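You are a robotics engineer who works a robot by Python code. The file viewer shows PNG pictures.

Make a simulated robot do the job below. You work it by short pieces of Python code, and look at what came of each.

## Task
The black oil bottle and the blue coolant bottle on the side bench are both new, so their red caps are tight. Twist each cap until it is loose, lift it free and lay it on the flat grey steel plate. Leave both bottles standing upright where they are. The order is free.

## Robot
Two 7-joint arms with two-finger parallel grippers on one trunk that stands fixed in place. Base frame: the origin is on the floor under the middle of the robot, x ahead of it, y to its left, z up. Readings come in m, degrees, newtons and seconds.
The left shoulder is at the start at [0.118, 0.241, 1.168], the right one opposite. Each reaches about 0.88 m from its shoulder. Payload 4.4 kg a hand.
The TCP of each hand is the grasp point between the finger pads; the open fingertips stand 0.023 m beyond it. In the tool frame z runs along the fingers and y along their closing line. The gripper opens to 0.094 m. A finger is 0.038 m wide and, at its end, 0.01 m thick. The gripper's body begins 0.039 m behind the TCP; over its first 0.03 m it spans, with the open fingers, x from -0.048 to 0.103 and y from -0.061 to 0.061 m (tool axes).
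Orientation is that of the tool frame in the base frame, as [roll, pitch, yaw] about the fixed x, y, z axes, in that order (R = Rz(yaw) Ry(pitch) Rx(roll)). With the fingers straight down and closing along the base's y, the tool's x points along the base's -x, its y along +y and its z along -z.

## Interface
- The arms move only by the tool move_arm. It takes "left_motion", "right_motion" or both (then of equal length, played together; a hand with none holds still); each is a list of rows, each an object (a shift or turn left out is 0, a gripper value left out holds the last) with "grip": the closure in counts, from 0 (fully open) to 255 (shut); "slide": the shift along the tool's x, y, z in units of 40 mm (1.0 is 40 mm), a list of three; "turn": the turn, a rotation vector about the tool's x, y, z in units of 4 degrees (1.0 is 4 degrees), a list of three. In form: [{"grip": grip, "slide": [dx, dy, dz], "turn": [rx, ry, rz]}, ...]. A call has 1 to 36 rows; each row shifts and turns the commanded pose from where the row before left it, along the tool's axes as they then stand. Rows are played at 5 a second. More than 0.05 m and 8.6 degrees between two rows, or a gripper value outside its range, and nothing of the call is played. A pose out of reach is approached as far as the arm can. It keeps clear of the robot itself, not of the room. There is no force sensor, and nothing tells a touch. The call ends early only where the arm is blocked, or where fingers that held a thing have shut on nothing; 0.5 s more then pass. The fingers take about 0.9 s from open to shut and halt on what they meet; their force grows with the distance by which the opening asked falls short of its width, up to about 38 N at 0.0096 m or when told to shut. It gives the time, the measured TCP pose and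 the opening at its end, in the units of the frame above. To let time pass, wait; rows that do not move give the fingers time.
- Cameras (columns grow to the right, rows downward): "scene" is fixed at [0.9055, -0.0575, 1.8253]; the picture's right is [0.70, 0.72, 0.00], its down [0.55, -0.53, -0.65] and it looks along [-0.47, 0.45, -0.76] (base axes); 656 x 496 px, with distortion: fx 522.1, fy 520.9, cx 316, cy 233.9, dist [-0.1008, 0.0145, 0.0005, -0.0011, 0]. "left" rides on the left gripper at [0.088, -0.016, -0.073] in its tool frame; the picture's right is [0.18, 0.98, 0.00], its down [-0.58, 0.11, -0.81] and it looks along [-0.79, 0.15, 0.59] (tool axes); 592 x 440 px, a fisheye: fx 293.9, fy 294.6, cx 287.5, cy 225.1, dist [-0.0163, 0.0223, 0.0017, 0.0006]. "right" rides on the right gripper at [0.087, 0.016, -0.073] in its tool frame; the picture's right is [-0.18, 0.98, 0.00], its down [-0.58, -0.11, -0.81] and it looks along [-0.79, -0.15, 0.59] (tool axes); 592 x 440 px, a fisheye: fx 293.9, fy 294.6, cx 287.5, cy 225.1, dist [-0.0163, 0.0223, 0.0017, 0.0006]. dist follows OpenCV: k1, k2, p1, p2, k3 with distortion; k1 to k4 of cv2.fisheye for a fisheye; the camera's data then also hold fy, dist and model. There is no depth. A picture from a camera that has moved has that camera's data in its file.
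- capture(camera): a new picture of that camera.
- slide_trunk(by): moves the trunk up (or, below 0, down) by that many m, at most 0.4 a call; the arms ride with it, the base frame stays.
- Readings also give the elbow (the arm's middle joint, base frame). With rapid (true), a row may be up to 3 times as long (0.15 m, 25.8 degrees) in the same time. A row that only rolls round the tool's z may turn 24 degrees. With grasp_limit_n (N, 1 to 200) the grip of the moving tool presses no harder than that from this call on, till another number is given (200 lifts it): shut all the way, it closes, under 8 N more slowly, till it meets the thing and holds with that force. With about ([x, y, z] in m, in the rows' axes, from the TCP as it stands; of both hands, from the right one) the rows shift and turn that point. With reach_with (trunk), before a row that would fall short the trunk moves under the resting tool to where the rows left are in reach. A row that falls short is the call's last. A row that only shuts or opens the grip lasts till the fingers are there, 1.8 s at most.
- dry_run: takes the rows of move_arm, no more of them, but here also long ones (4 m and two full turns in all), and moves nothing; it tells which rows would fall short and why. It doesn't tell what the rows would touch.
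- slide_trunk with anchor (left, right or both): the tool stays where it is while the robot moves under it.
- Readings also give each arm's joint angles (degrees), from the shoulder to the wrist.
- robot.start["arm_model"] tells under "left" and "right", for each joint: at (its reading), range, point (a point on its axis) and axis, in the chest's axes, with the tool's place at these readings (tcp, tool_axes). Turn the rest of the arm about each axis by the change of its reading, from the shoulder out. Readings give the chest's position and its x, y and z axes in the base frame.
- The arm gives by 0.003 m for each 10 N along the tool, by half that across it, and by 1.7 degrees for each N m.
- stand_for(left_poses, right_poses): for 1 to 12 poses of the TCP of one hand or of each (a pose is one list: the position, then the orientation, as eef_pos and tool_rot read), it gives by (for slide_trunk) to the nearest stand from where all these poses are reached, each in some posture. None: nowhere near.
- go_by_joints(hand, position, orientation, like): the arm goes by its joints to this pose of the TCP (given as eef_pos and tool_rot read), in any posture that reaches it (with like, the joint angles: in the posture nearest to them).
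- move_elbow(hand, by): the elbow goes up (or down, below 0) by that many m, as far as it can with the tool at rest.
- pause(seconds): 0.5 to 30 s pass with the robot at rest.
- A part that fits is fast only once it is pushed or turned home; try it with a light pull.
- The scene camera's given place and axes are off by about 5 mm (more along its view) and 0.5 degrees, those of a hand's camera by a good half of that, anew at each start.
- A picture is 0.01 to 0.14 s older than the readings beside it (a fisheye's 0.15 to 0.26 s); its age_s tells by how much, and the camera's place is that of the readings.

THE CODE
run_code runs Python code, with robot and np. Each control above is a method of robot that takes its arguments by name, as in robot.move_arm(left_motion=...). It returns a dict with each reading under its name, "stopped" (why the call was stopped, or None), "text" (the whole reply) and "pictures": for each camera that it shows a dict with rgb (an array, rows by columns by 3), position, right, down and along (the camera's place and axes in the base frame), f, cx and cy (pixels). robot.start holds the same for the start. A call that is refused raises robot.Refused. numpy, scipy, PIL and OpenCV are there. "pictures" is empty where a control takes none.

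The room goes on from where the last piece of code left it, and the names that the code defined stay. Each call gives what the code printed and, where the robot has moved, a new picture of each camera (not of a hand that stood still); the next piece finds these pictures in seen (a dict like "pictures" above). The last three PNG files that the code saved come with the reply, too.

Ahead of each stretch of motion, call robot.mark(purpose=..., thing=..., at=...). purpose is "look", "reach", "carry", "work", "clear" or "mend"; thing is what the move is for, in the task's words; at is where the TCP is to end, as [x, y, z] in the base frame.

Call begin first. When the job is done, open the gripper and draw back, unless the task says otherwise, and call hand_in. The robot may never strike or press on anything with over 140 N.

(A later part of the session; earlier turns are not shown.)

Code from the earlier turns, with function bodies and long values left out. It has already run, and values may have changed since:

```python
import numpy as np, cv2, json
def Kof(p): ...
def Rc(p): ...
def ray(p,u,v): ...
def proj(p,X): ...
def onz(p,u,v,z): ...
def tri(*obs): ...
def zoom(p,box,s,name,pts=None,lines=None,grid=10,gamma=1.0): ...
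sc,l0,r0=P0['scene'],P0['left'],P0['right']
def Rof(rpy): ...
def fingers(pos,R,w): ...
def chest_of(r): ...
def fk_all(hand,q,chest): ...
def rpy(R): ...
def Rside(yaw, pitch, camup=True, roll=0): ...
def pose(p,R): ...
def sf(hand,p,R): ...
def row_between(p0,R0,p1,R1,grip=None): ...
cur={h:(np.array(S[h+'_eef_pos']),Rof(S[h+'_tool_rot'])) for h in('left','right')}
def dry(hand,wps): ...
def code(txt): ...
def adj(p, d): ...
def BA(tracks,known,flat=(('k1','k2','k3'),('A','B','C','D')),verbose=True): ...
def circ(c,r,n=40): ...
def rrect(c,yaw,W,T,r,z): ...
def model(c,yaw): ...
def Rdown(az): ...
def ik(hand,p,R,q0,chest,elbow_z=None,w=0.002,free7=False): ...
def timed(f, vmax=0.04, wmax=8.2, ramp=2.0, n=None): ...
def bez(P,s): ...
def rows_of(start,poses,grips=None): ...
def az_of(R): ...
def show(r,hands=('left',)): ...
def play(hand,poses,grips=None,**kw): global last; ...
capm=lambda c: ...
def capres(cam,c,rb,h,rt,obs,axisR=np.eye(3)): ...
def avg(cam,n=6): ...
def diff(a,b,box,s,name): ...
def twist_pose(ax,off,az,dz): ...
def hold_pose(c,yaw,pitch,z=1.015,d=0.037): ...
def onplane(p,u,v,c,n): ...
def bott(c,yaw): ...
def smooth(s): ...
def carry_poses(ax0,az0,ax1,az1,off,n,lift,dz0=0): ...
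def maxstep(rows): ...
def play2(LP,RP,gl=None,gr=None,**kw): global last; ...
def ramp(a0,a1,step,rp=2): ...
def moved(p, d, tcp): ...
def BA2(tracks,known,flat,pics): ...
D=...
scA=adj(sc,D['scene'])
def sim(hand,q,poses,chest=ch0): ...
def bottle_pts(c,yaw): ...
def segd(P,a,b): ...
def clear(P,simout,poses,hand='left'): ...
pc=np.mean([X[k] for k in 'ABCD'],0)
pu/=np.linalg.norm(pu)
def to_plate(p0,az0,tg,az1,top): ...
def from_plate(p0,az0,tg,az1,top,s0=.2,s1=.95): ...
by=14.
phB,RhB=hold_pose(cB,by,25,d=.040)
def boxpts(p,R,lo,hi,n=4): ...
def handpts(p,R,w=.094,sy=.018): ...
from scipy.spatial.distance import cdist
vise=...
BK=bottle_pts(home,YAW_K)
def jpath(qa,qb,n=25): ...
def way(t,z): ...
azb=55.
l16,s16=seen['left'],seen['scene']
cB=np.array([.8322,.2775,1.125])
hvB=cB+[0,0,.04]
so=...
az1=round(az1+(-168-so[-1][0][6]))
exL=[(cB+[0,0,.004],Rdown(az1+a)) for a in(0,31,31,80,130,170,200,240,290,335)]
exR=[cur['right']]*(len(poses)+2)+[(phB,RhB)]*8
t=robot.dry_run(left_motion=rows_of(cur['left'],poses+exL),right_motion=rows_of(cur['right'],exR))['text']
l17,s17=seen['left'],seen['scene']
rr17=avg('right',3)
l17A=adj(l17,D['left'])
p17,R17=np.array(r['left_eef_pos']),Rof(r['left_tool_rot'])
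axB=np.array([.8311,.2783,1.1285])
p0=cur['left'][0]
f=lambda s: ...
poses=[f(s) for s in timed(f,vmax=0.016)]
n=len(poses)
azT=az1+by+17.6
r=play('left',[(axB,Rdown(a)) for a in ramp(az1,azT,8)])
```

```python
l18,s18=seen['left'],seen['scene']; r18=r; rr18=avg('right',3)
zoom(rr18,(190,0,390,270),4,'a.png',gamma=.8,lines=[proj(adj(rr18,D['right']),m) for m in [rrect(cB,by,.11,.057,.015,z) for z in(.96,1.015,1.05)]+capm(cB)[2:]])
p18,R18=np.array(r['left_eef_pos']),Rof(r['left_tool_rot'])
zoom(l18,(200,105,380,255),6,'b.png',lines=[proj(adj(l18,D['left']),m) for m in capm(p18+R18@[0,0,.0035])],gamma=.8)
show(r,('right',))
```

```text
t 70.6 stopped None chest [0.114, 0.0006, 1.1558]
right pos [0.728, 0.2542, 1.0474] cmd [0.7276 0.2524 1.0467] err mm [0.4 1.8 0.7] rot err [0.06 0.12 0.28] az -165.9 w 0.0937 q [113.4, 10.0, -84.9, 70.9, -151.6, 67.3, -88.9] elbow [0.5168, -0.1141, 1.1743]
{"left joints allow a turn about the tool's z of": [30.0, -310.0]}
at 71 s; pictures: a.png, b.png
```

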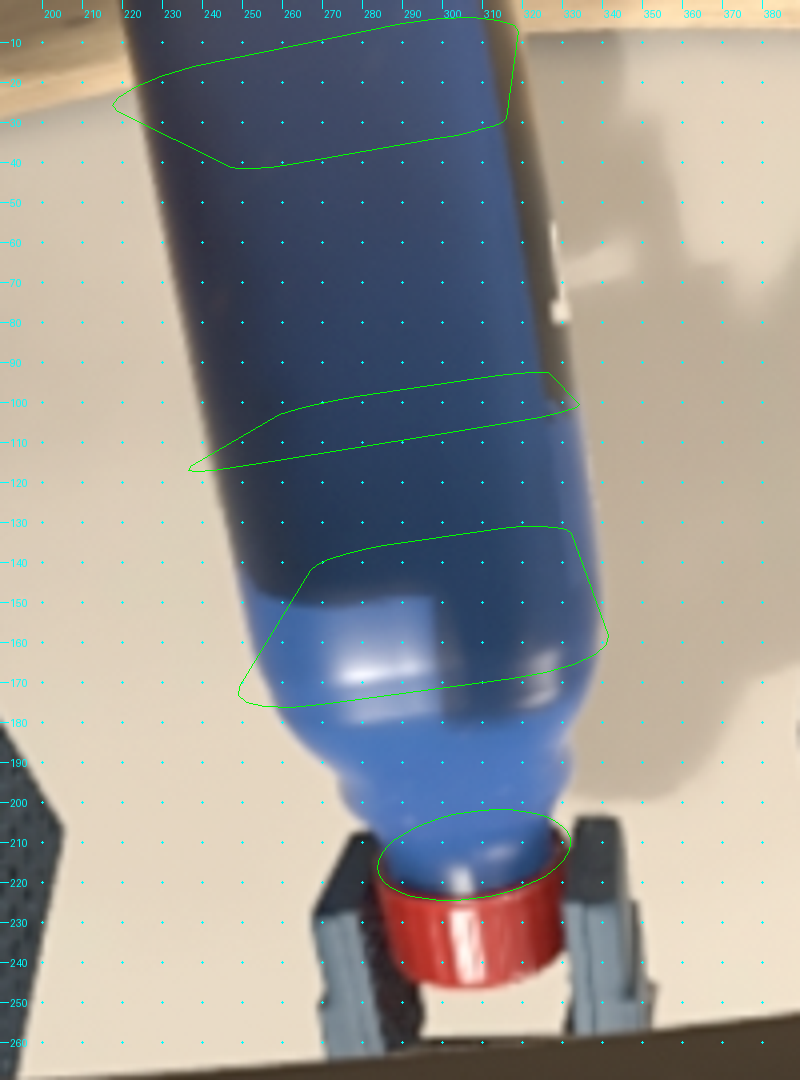

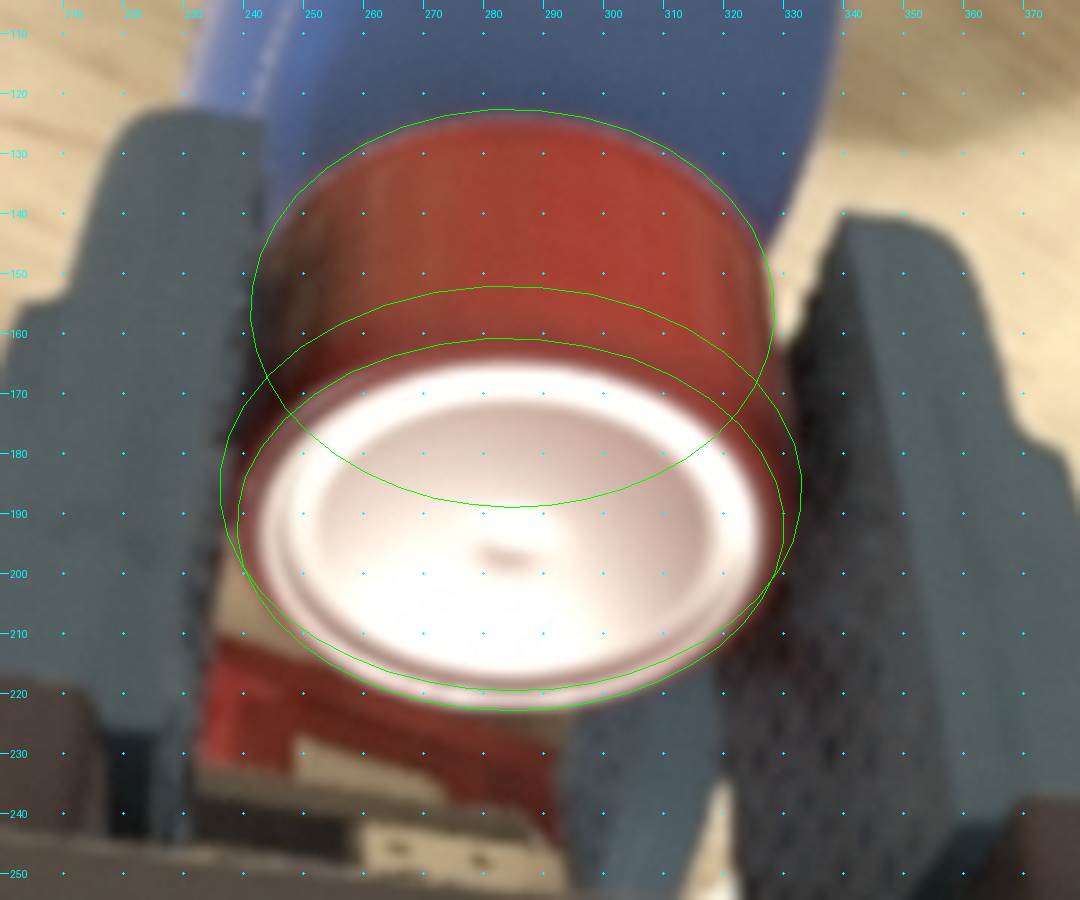

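```python
phB2=phB+[0,-.0017,0]; p0=cur['right'][0]
f=lambda s:(p0+(phB2-p0)*s,RhB)
poses=[f(s) for s in timed(f,vmax=0.02)]
t=dry('right',poses)['text'];print(t); assert 'every row' in t
robot.mark(purpose='reach',thing='body of the blue coolant bottle',at=[float(x) for x in phB2])
r=play('right',poses+[poses[-1]],list(np.linspace(0,35,len(poses)))+[255]); show(r,('left',)); r19=r
assert r['stopped'] is None and 0.048<r['right_gripper_width']<0.06
s19=avg('scene',2)
A=np.r_[2,5,9,14,20,28,38,51,ramp(51,304,18,0)[:-1],296,302,305]; print(A.round(0))
poses=[(axB+[0,0,a/360*.004+.0015*smooth((a-200)/105)],Rdown(azT+a)) for a in A]
poses+=[(poses[-1][0]+[0,0,d],poses[-1][1]) for d in(.002,.004)]
t=dry('left',poses)['text'];print(t); assert 'every row' in t
robot.mark(purpose='work',thing='red cap of the blue coolant bottle',at=[float(x) for x in poses[-1][0]])
r=play('left',poses); show(r,('right',))
```

```text
every row is in reach
t 73.7 stopped None chest [0.1139, 0.0008, 1.1559]
right pos [0.7934, 0.2705, 1.0162] cmd [0.7936 0.2672 1.015 ] err mm [-0.2  3.3  1.2] rot err [ 0.2   0.25 -0.06] az -166.6 w 0.0568 q [108.1, 1.0, -78.7, 47.5, -155.6, 55.2, -99.3] elbow [0.4963, -0.0744, 1.1289]
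{"right joints allow a turn about the tool's z of": [270.0, 0.0]}
t 73.7 stopped None chest [0.1139, 0.0008, 1.1559]
left pos [0.8309, 0.2788, 1.1281] cmd [0.8311 0.2783 1.1285] err mm [-0.2  0.5 -0.4] rot err [ 0.15  0.17 -0.  ] az 22.6 w 0.0388 q [115.2, 52.1, -86.0, 48.7, 104.4, -94.4, -136.3] elbow [0.496, 0.3764, 1.2588]
{"right joints allow a turn about the tool's z of": [270.0, 0.0]}
[  2.   5.   9.  14.  20.  28.  38.  51.  68.  85. 102. 118. 135. 152. 169. 186. 203. 220. 237. 253. 270. 287. 296. 302. 305.]
every row is in reach
t 79.5 stopped None chest [0.1142, 0.0007, 1.1556]
left pos [0.8305, 0.2784, 1.1366] cmd [0.8311 0.2783 1.1374] err mm [-0.6  0.1 -0.8] rot err [-0.05 -0.08 -0.1 ] az -32.5 w 0.0388 q [124.8, 51.2, -109.0, 48.2, 122.2, -87.3, 165.2] elbow [0.4948, 0.3567, 1.2973]
{"left joints allow a turn about the tool's z of": [340.0, -10.0]}
t 79.5 stopped None chest [0.1142, 0.0007, 1.1556]
right pos [0.7943, 0.2692, 1.017] cmd [0.7936 0.2672 1.015 ] err mm [0.7 2.  2. ] rot err [0.16 0.25 0.25] az -166.2 w 0.0564 q [108.1, 1.2, -78.8, 47.9, -155.6, 55.2, -99.3] elbow [0.5007, -0.0743, 1.1331]
{"left joints allow a turn about the tool's z of": [340.0, -10.0]}
at 79 s; pictures: scene, right, left
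```

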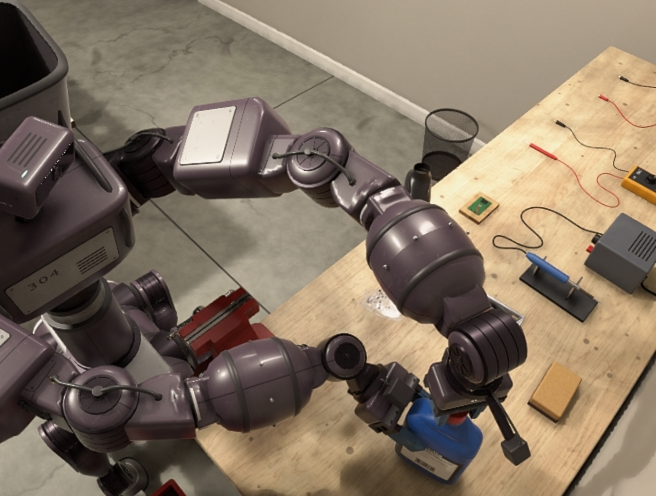

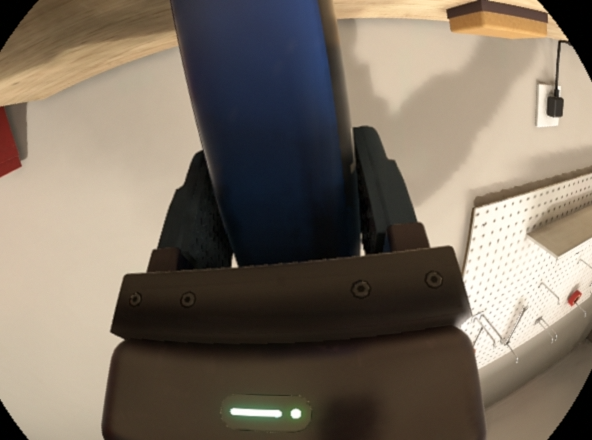

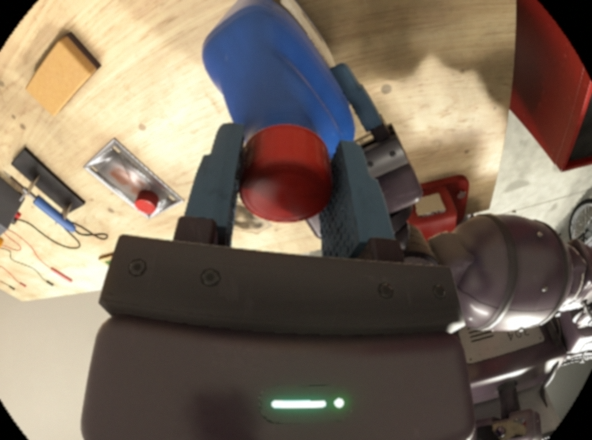

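```python
l20,s20=seen['left'],seen['scene']; r20=r
diff(s20,s19,(370,376,500,496),6,'a.png')
c1=onz(scA,467.3,297.3,.9245); print('first cap',c1,(c1-pc)@pu)
zoom(s16,(425,265,535,360),8,'b.png',lines=[proj(scA,m) for m in capm(c1)])
tg2=pc+pu*.029+[0,-.004,0]; tg2[2]=.927; print(tg2)
p0=cur['left'][0]; a_s=azT+305; az2=205
P=[p0,np.r_[p0[:2],1.18],np.r_[p0[:2],1.2]+[-.005,.01,0],np.r_[tg2[:2],1.18]+[.01,-.07,0],np.r_[tg2[:2],1.06],tg2+[0,0,.04],tg2]
f=lambda s:(bez(P,s),Rdown(a_s+(az2-a_s)*smooth((s-.1)/.8)))
poses=[f(s) for s in timed(f,vmax=.03,ramp=3)]; poses=poses[:-1]+[(tg2+[0,0,.002],poses[-1][1]),poses[-1]]
so=sim('left',r['left_joint angles'],poses); print(len(poses),np.array([q for q,_ in so]).round(0)[::2],so[-1][1][3],clear(BK,so,poses),clear(bottle_pts(cB,by),so,poses))
print([np.round(p[0],3).tolist() for p in poses]); print(dry('left',poses)['text'])
```

```text
first cap [0.6874 0.5862 0.9245] -0.035959649013030386
[0.7519 0.5907 0.927 ]
22 [[ 125.   51. -109.   47.  122.  -88.  165.]
 [ 127.   53. -109.   47.  122.  -91.  159.]
 [ 126.   59. -108.   50.  120.  -91.  140.]
 [ 124.   64. -107.   52.  118.  -90.  121.]
 [ 122.   68. -106.   53.  116.  -89.  102.]
 [ 119.   71. -105.   53.  115.  -88.   82.]
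 [ 114.   73. -104.   52.  114.  -86.   62.]
 [ 109.   74. -103.   50.  114.  -83.   41.]
 [ 103.   74. -101.   47.  115.  -78.   22.]
 [  97.   71. -101.   44.  117.  -74.   15.]
 [  95.   70. -101.   43.  117.  -73.   14.]] [0.429  0.5004 1.1786] [0.075 0.056 0.051 0.142] [0.303 0.127 0.139 0.088]
[[0.831, 0.279, 1.145], [0.83, 0.283, 1.159], [0.824, 0.301, 1.17], [0.817, 0.327, 1.173], [0.81, 0.351, 1.172], [0.804, 0.375, 1.167], [0.798, 0.398, 1.161], [0.792, 0.421, 1.153], [0.786, 0.442, 1.143], [0.781, 0.463, 1.132], [0.776, 0.483, 1.12], [0.772, 0.502, 1.106], [0.767, 0.521, 1.09], [0.763, 0.538, 1.072], [0.76, 0.554, 1.052], [0.756, 0.568, 1.028], [0.754, 0.58, 1.001], [0.752, 0.587, 0.972], [0.752, 0.59, 0.949], [0.752, 0.591, 0.934], [0.752, 0.591, 0.929], [0.752, 0.591, 0.927]]
every row is in reach
at 79 s; pictures: scene, a.png, b.png
```

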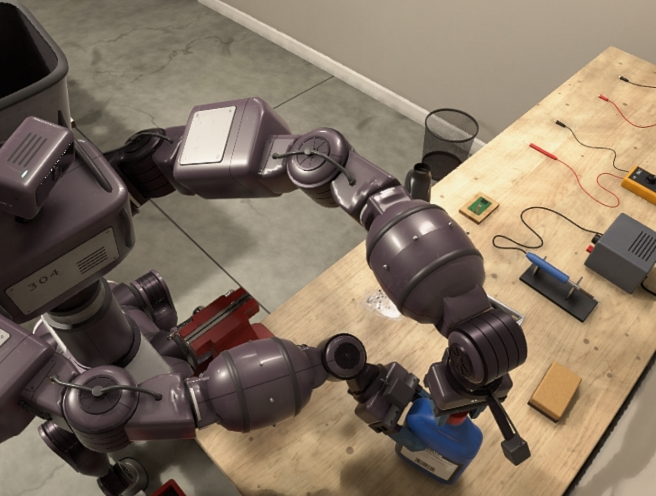

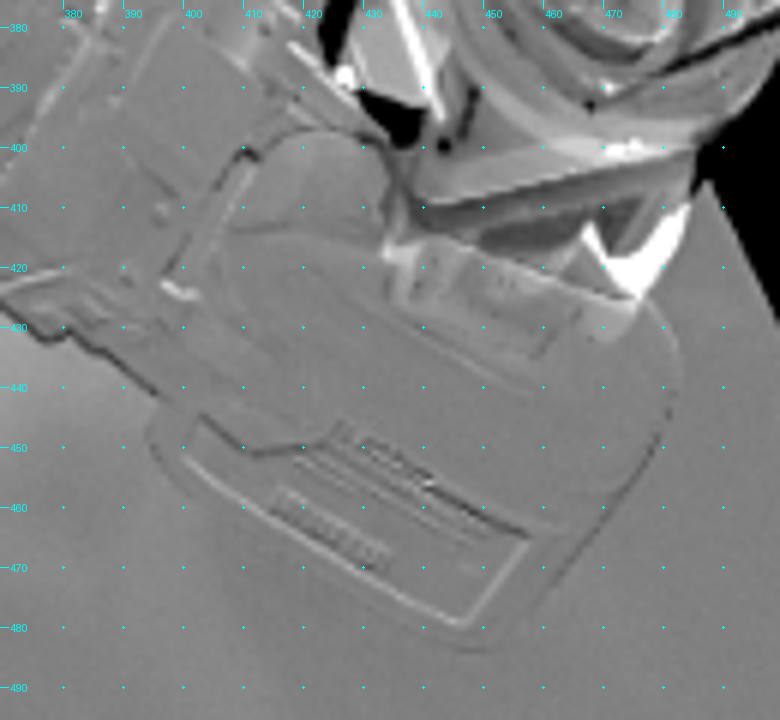

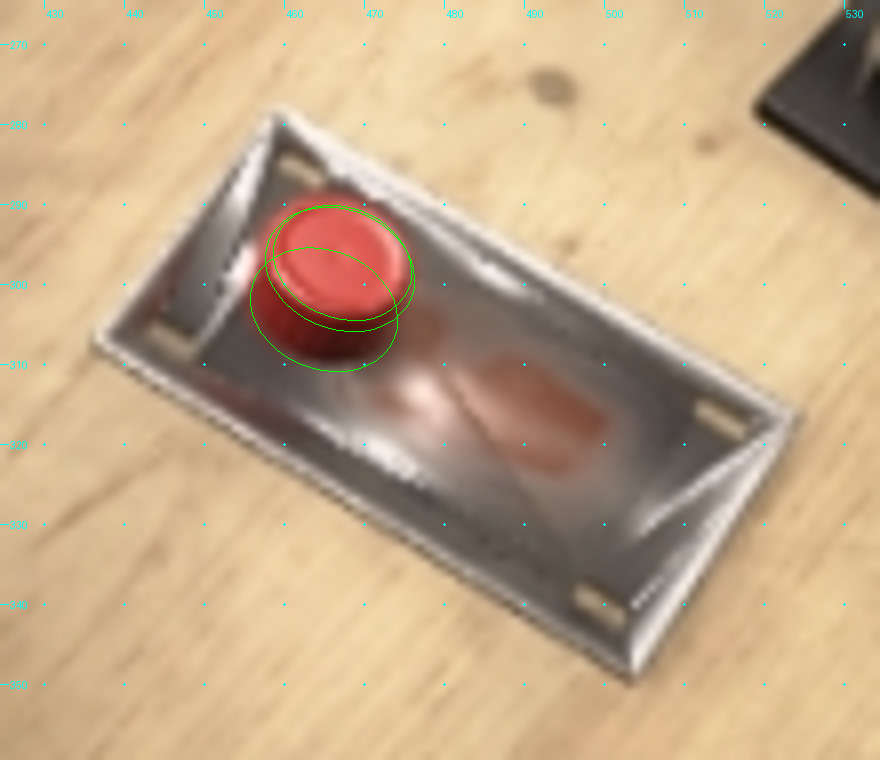

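```python
p1=np.r_[p0[:2],1.157]
P=[p1,np.r_[p0[:2],1.18],np.r_[p0[:2],1.195]+[-.005,.015,0],np.r_[tg2[:2],1.18]+[.01,-.07,0],np.r_[tg2[:2],1.06],tg2+[0,0,.04],tg2]
f=lambda s:(bez(P,s),Rdown(a_s+(az2-a_s)*smooth((s-.05)/.85)))
poses=[f(s) for s in timed(f,vmax=.03,ramp=2)]
poses=[(np.r_[p0[:2],1.146],Rdown(a_s)),(p1,Rdown(a_s))]+poses[:-1]+[(tg2+[0,0,.003],poses[-1][1]),poses[-1]]
t=dry('left',poses)['text'];print(t,len(poses),maxstep(rows_of(cur['left'],poses))); assert 'every row' in t
robot.mark(purpose='carry',thing='red cap of the blue coolant bottle, to the steel plate',at=[float(x) for x in tg2])
r=play('left',poses); show(r,('right',))
```

```text
every row is in reach 23 (np.float64(0.029), np.float64(7.94))
t 84.2 stopped None chest [0.113, 0.0009, 1.158]
left pos [0.7508, 0.5909, 0.9281] cmd [0.7519 0.5907 0.927 ] err mm [-1.1  0.2  1.1] rot err [-0.09 -0.04  0.1 ] az -154.9 w 0.0384 q [95.0, 70.4, -100.1, 43.5, 116.9, -72.7, 14.5] elbow [0.4272, 0.5008, 1.1798]
{"left joints allow a turn about the tool's z of": [180.0, -160.0]}
t 84.2 stopped None chest [0.113, 0.0009, 1.158]
right pos [0.7943, 0.2693, 1.017] cmd [0.7936 0.2672 1.015 ] err mm [0.7 2.1 2. ] rot err [0.16 0.25 0.25] az -166.2 w 0.0564 q [107.9, 1.0, -78.9, 47.4, -155.6, 54.9, -99.4] elbow [0.4983, -0.0745, 1.1279]
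{"left joints allow a turn about the tool's z of": [180.0, -160.0]}
at 84 s; pictures: scene, left
```

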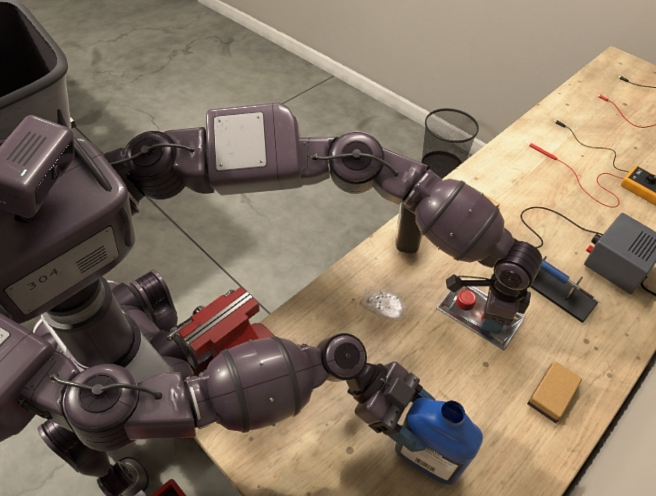

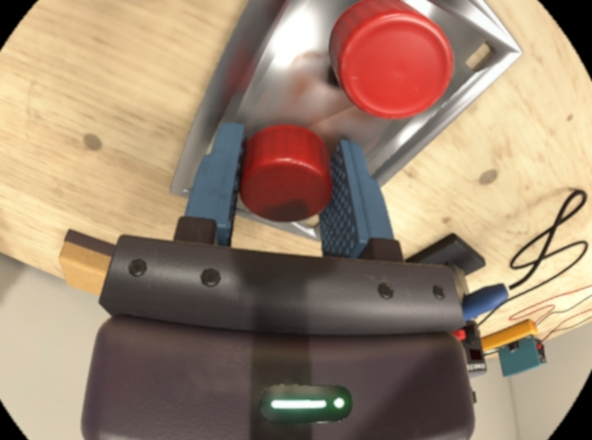

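```python
l21,s21=seen['left'],seen['scene']; r21=r
nb=onz(scA,452.8,411.5,1.106); print('neck',nb)
gB=np.array([.8316,.2786,1.092]); assert np.linalg.norm(nb[:2]-gB[:2])<.008
p0=cur['left'][0]; hv=gB+[0,0,.075]
P=[p0,p0+[0,0,.06],np.r_[p0[:2],1.08],np.r_[p0[:2],1.2]+[.015,-.07,0],np.r_[hv[:2],1.215]+[-.005,.015,0],np.r_[hv[:2],1.19],hv]
def f(s):
    if s<.8: return bez(P,s/.8),Rdown(az2+(180+by-az2)*smooth((s-.15)/.55))
    return hv+(gB-hv)*(s-.8)/.2,Rdown(180+by)
LP=[f(s) for s in timed(f,vmax=.03,ramp=4)]; n=len(LP)
gl=[95+(40-95)*smooth((p[2]-1.0)/.12) if k<n*.6 else 40 for k,(p,_) in enumerate(LP)]
pr1=cur['right'][0]; restR=np.array([.64,.10,1.16])
RP=[(bez([pr1,pr1-RhB[:,2]*.07,pr1-RhB[:,2]*.13,restR],s),RhB) for s in smooth(np.arange(1,n+1)/(n-6))]
so=sim('left',r['left_joint angles'],LP); print(n,clear(BK,so,LP),clear(bottle_pts(cB,by),so,LP)); print([np.round(p[0],3).tolist() for p in LP])
BBt=bottle_pts(gB,by)
print('left hand-blue',np.round([cdist(handpts(p,R,.079,-.018),BBt).min() for p,R in LP],3))
print('right hand-blue',np.round([cdist(handpts(p,R),BBt).min() for p,R in RP],3),'vise',min(cdist(handpts(p,R),vise).min() for p,R in RP))
t=robot.dry_run(left_motion=rows_of(cur['left'],LP+[(gB,Rdown(162.4))]),right_motion=rows_of(cur['right'],RP+RP[-1:]))['text']; print(t)
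assert 'every row' in t and clear(BK,so,LP).min()>.04 and min(cdist(handpts(p,R,.079,-.018),BBt).min() for p,R in LP[:-2])>.01
robot.mark(purpose='clear',thing='red cap on the steel plate, and body of the blue coolant bottle',at=[float(x) for x in p0])
r=play2([cur['left']],[cur['right']],[95],[0])
assert r['left_gripper_width']>.05 and r['right_gripper_width']>.085
robot.mark(purpose='reach',thing='shoulders of the blue coolant bottle',at=[float(x) for x in gB])
r=play2(LP,RP,gl,None)
```

```text
neck [0.8336 0.2804 1.106 ]
23 [0.076 0.056 0.053 0.142] [0.285 0.074 0.098 0.036]
[[0.752, 0.591, 0.933], [0.752, 0.591, 0.945], [0.752, 0.59, 0.962], [0.753, 0.587, 0.986], [0.754, 0.58, 1.014], [0.757, 0.57, 1.041], [0.76, 0.556, 1.067], [0.765, 0.538, 1.09], [0.769, 0.518, 1.111], [0.775, 0.496, 1.13], [0.781, 0.472, 1.146], [0.787, 0.447, 1.159], [0.794, 0.42, 1.171], [0.801, 0.393, 1.18], [0.808, 0.366, 1.186], [0.816, 0.337, 1.19], [0.823, 0.309, 1.189], [0.83, 0.283, 1.179], [0.832, 0.279, 1.151], [0.832, 0.279, 1.127], [0.832, 0.279, 1.11], [0.832, 0.279, 1.098], [0.832, 0.279, 1.092]]
left hand-blue [0.229 0.229 0.228 0.226 0.219 0.21  0.199 0.185 0.166 0.148 0.125 0.1   0.076 0.055 0.041 0.042 0.041 0.035 0.02  0.02  0.02  0.012 0.006]
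right hand-blue [0.013 0.017 0.017 0.017 0.018 0.022 0.032 0.046 0.063 0.082 0.102 0.122 0.141 0.158 0.173 0.184 0.188 0.188 0.188 0.188 0.188 0.188 0.188] vise 0.05317398048025031
every row is in reach
t 85.9 stopped None chest [0.1131, 0.0008, 1.1578]
left pos [0.751, 0.5893, 0.9267] cmd [0.7519 0.5907 0.927 ] err mm [-0.9 -1.4 -0.3] rot err [-0.09 -0.04  0.1 ] az -154.9 w 0.0585 q [95.0, 70.2, -100.1, 43.5, 116.8, -72.6, 14.7] elbow [0.4266, 0.5008, 1.1786]
right pos [0.7942, 0.2696, 1.0166] cmd [0.7936 0.2672 1.015 ] err mm [0.6 2.4 1.6] rot err [0.2  0.26 0.34] az -166.2 w 0.0935 q [107.9, 1.1, -78.9, 47.6, -155.7, 54.9, -99.2] elbow [0.4983, -0.0745, 1.1279]
{"left joints allow a turn about the tool's z of": [180.0, -160.0], "right joints allow a turn about the tool's z of": [270.0, 0.0]}
t 90.9 stopped None chest [0.1124, 0.0003, 1.1569]
left pos [0.8321, 0.2803, 1.092] cmd [0.8316 0.2786 1.092 ] err mm [0.5 1.7 0. ] rot err [-0.05 -0.22  0.2 ] az -165.8 w 0.0797 q [116.6, 52.6, -97.2, 51.2, 112.1, -86.7, 35.2] elbow [0.4992, 0.3765, 1.2612]
right pos [0.6389, 0.1021, 1.161] cmd [0.64 0.1  1.16] err mm [-1.1  2.1  1. ] rot err [0.16 0.25 0.25] az -166.2 w 0.0935 q [121.8, 38.1, -82.5, 112.3, -141.5, 80.9, -83.2] elbow [0.517, -0.2793, 1.2783]
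{"left joints allow a turn about the tool's z of": [200.0, -140.0], "right joints allow a turn about the tool's z of": [290.0, -130.0]}
at 91 s; pictures: scene, right, left
```

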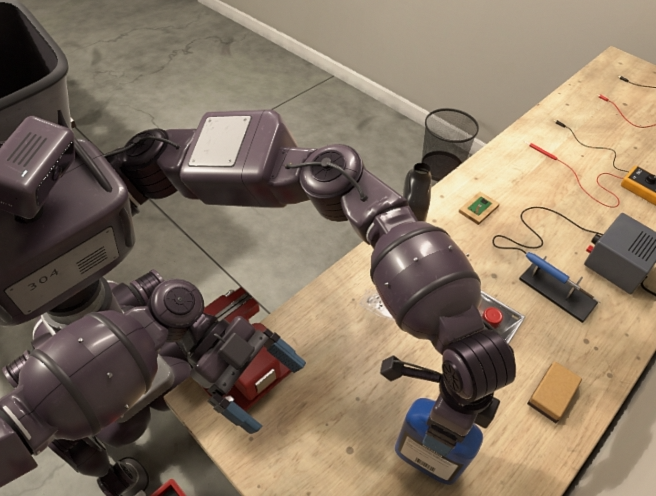

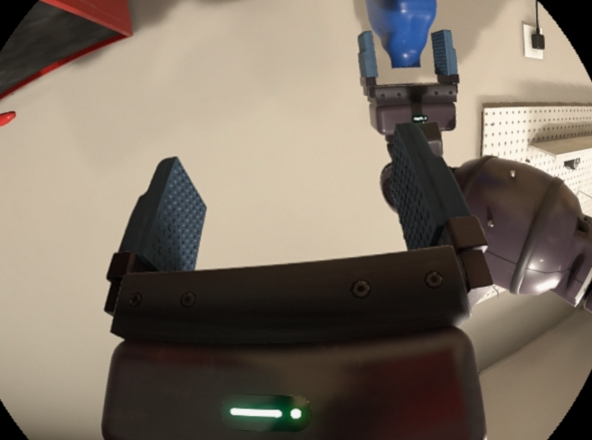

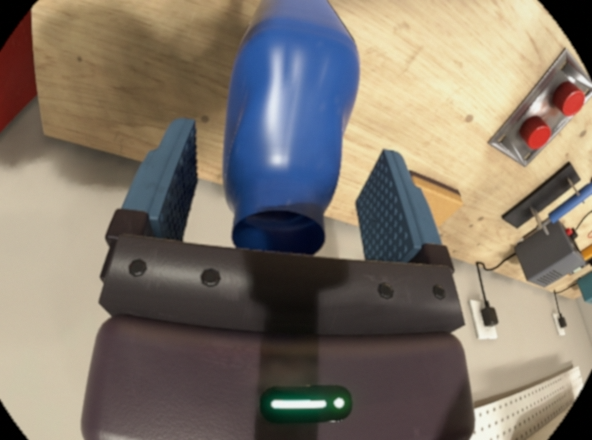

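```python
azE=180-17.6; gB2=gB+[0,-.0008,0]
turn=[(gB2,Rdown(a)) for a in ramp(180+by,azE,7)]
restL=np.array([.60,.33,1.25])
f=lambda s:(bez([gB2,gB2+[0,0,.07],gB2+[0,0,.11],gB2+[-.02,0,.14],restL],s),Rdown(azE))
away=[f(s) for s in timed(f,vmax=.032)]
t=dry('left',turn+away)['text'];print(t); assert 'every row' in t
print([np.round(p[0],3).tolist() for p in away])
robot.mark(purpose='work',thing='blue coolant bottle, turned back to its first heading',at=[float(x) for x in gB2])
r=play('left',[cur['left']]+turn,[255]*(len(turn)+1),grasp_limit_n=24)
assert r['stopped'] is None
s22=avg('scene',2); diff(s22,sc,(370,376,500,496),6,'a.png')
robot.mark(purpose='clear',thing='blue coolant bottle',at=[float(x) for x in restL])
r=play('left',[turn[-1]]+away,[35]+list(np.linspace(35,0,len(away))))
```

```text
every row is in reach
[[0.832, 0.278, 1.102], [0.831, 0.278, 1.123], [0.83, 0.278, 1.153], [0.821, 0.279, 1.182], [0.802, 0.283, 1.205], [0.775, 0.289, 1.219], [0.747, 0.295, 1.228], [0.718, 0.302, 1.235], [0.689, 0.309, 1.24], [0.659, 0.316, 1.244], [0.63, 0.323, 1.247], [0.61, 0.328, 1.249], [0.6, 0.33, 1.25]]
t 94.8 stopped None chest [0.1141, 0.0012, 1.1562]
left pos [0.8325, 0.2781, 1.0916] cmd [0.8316 0.2778 1.092 ] err mm [ 0.9  0.3 -0.4] rot err [ 0.29 -0.09  0.2 ] az 162.6 w 0.049 q [116.0, 52.6, -95.3, 51.5, 110.3, -87.6, 4.2] elbow [0.4993, 0.3793, 1.2564]
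{"left joints allow a turn about the tool's z of": [170.0, -170.0]}
t 98.6 stopped None chest [0.114, 0.001, 1.1559]
left pos [0.6006, 0.3283, 1.2509] cmd [0.6  0.33 1.25] err mm [ 0.6 -1.7  0.9] rot err [-0.16 -0.16  0.2 ] az 162.6 w 0.0931 q [135.0, 88.2, -92.2, 100.8, 116.7, -100.4, 23.9] elbow [0.3267, 0.5314, 1.3351]
{"left joints allow a turn about the tool's z of": [200.0, -150.0]}
at 99 s; pictures: scene, left, a.png
```

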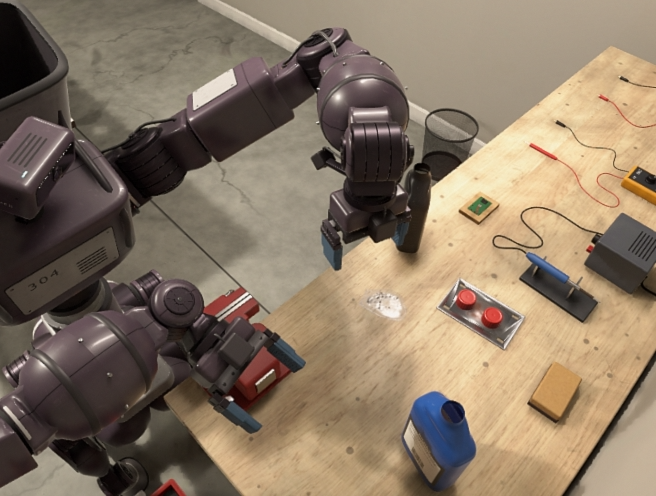

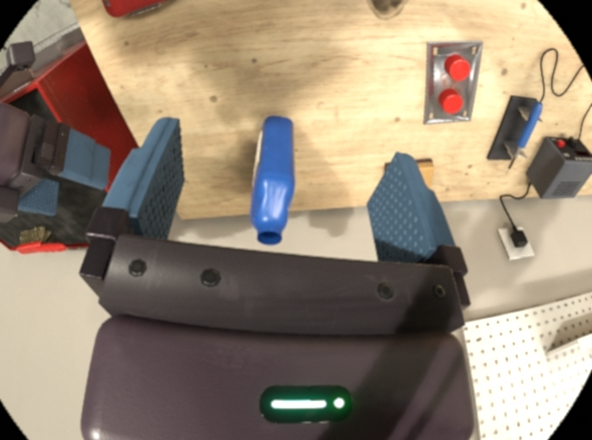

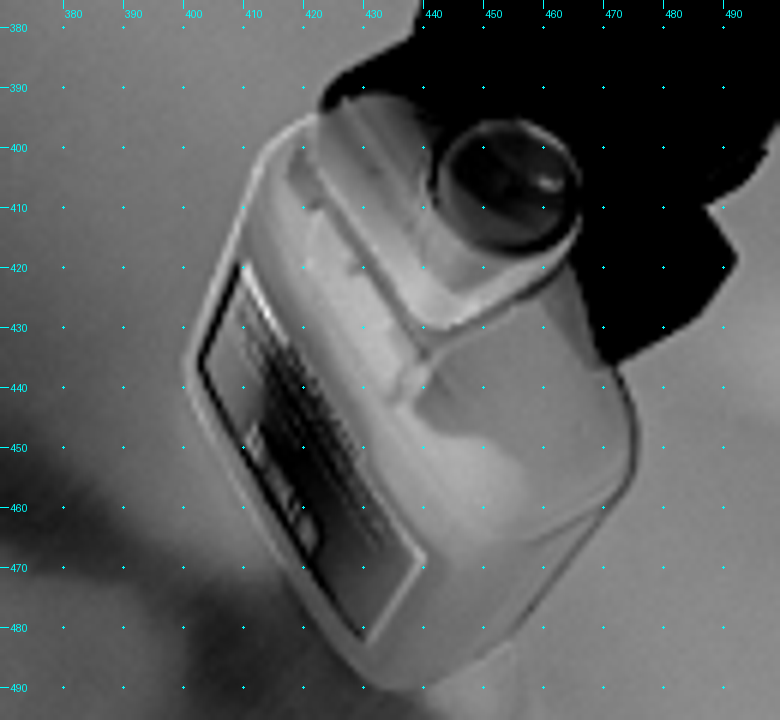

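```python
sE=avg('scene',4)
diff(sE,sc,(0,0,656,496),2,'a.png')
zoom(sE,(340,140,600,496),3,'b.png',grid=0)
for uv in[(467,296.5),(493.3,314.7)]:
    c=onz(scA,*uv,.924); print(c,'along',round((c-pc)@pu,3),'across',round((c-pc)@np.array([-pu[1],pu[0],0]),3))
show(r,('left','right'))
```

```text
[0.6857 0.5878 0.924 ] along -0.038 across 0.001
[0.7501 0.5901 0.924 ] along 0.027 across -0.004
t 98.6 stopped None chest [0.114, 0.001, 1.1559]
left pos [0.6006, 0.3283, 1.2509] cmd [0.6  0.33 1.25] err mm [ 0.6 -1.7  0.9] rot err [-0.16 -0.16  0.2 ] az 162.6 w 0.0931 q [135.0, 88.2, -92.2, 100.8, 116.7, -100.4, 23.9] elbow [0.3267, 0.5314, 1.3351]
right pos [0.6389, 0.1022, 1.1608] cmd [0.64 0.1  1.16] err mm [-1.1  2.2  0.8] rot err [0.2  0.26 0.34] az -166.2 w 0.0935 q [121.9, 38.2, -82.4, 112.4, -141.5, 81.0, -83.2] elbow [0.5187, -0.278, 1.2809]
{"left joints allow a turn about the tool's z of": [200.0, -150.0]}
at 99 s; pictures: a.png, b.png
```

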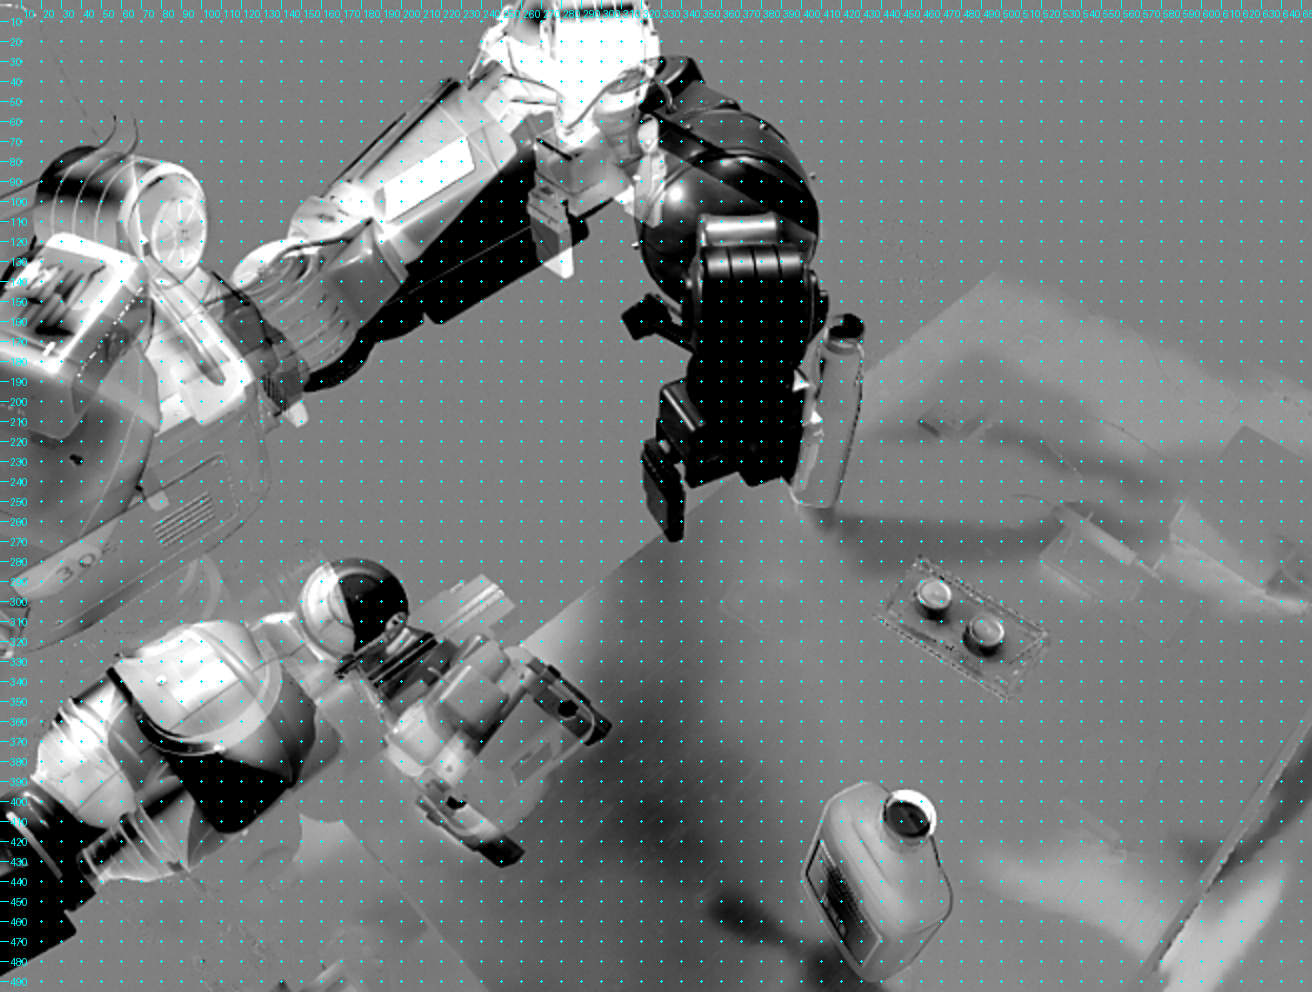

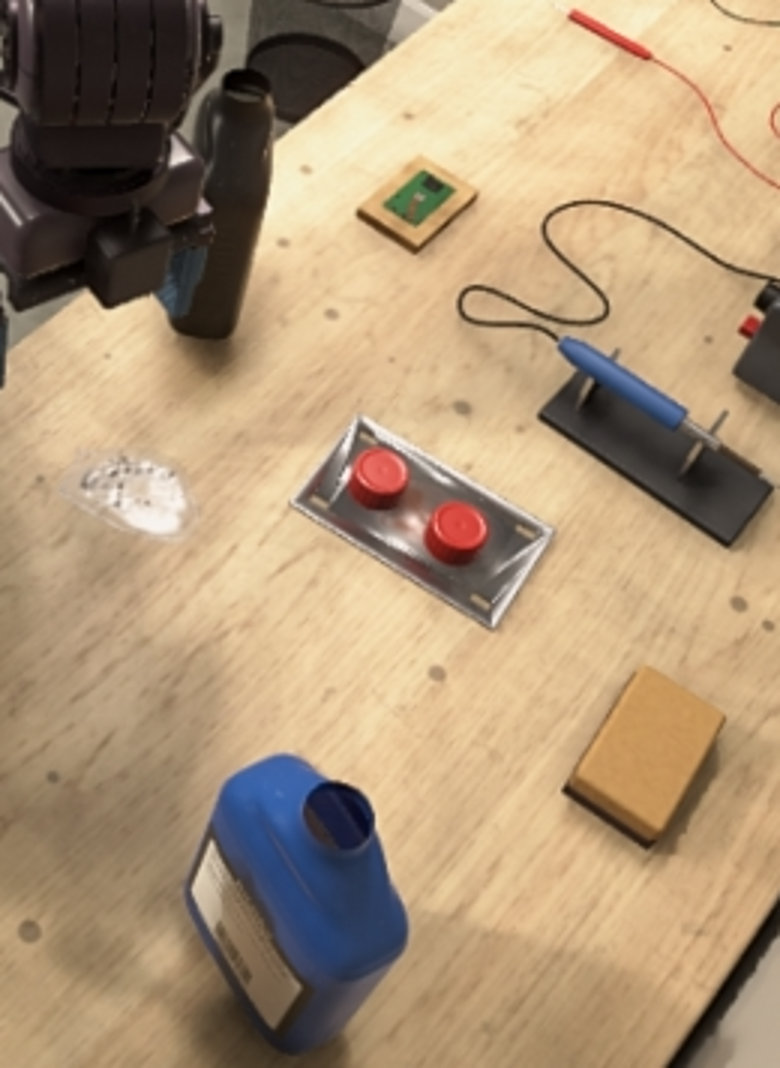

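Request:
hand_in()

```text
Handed in.
```

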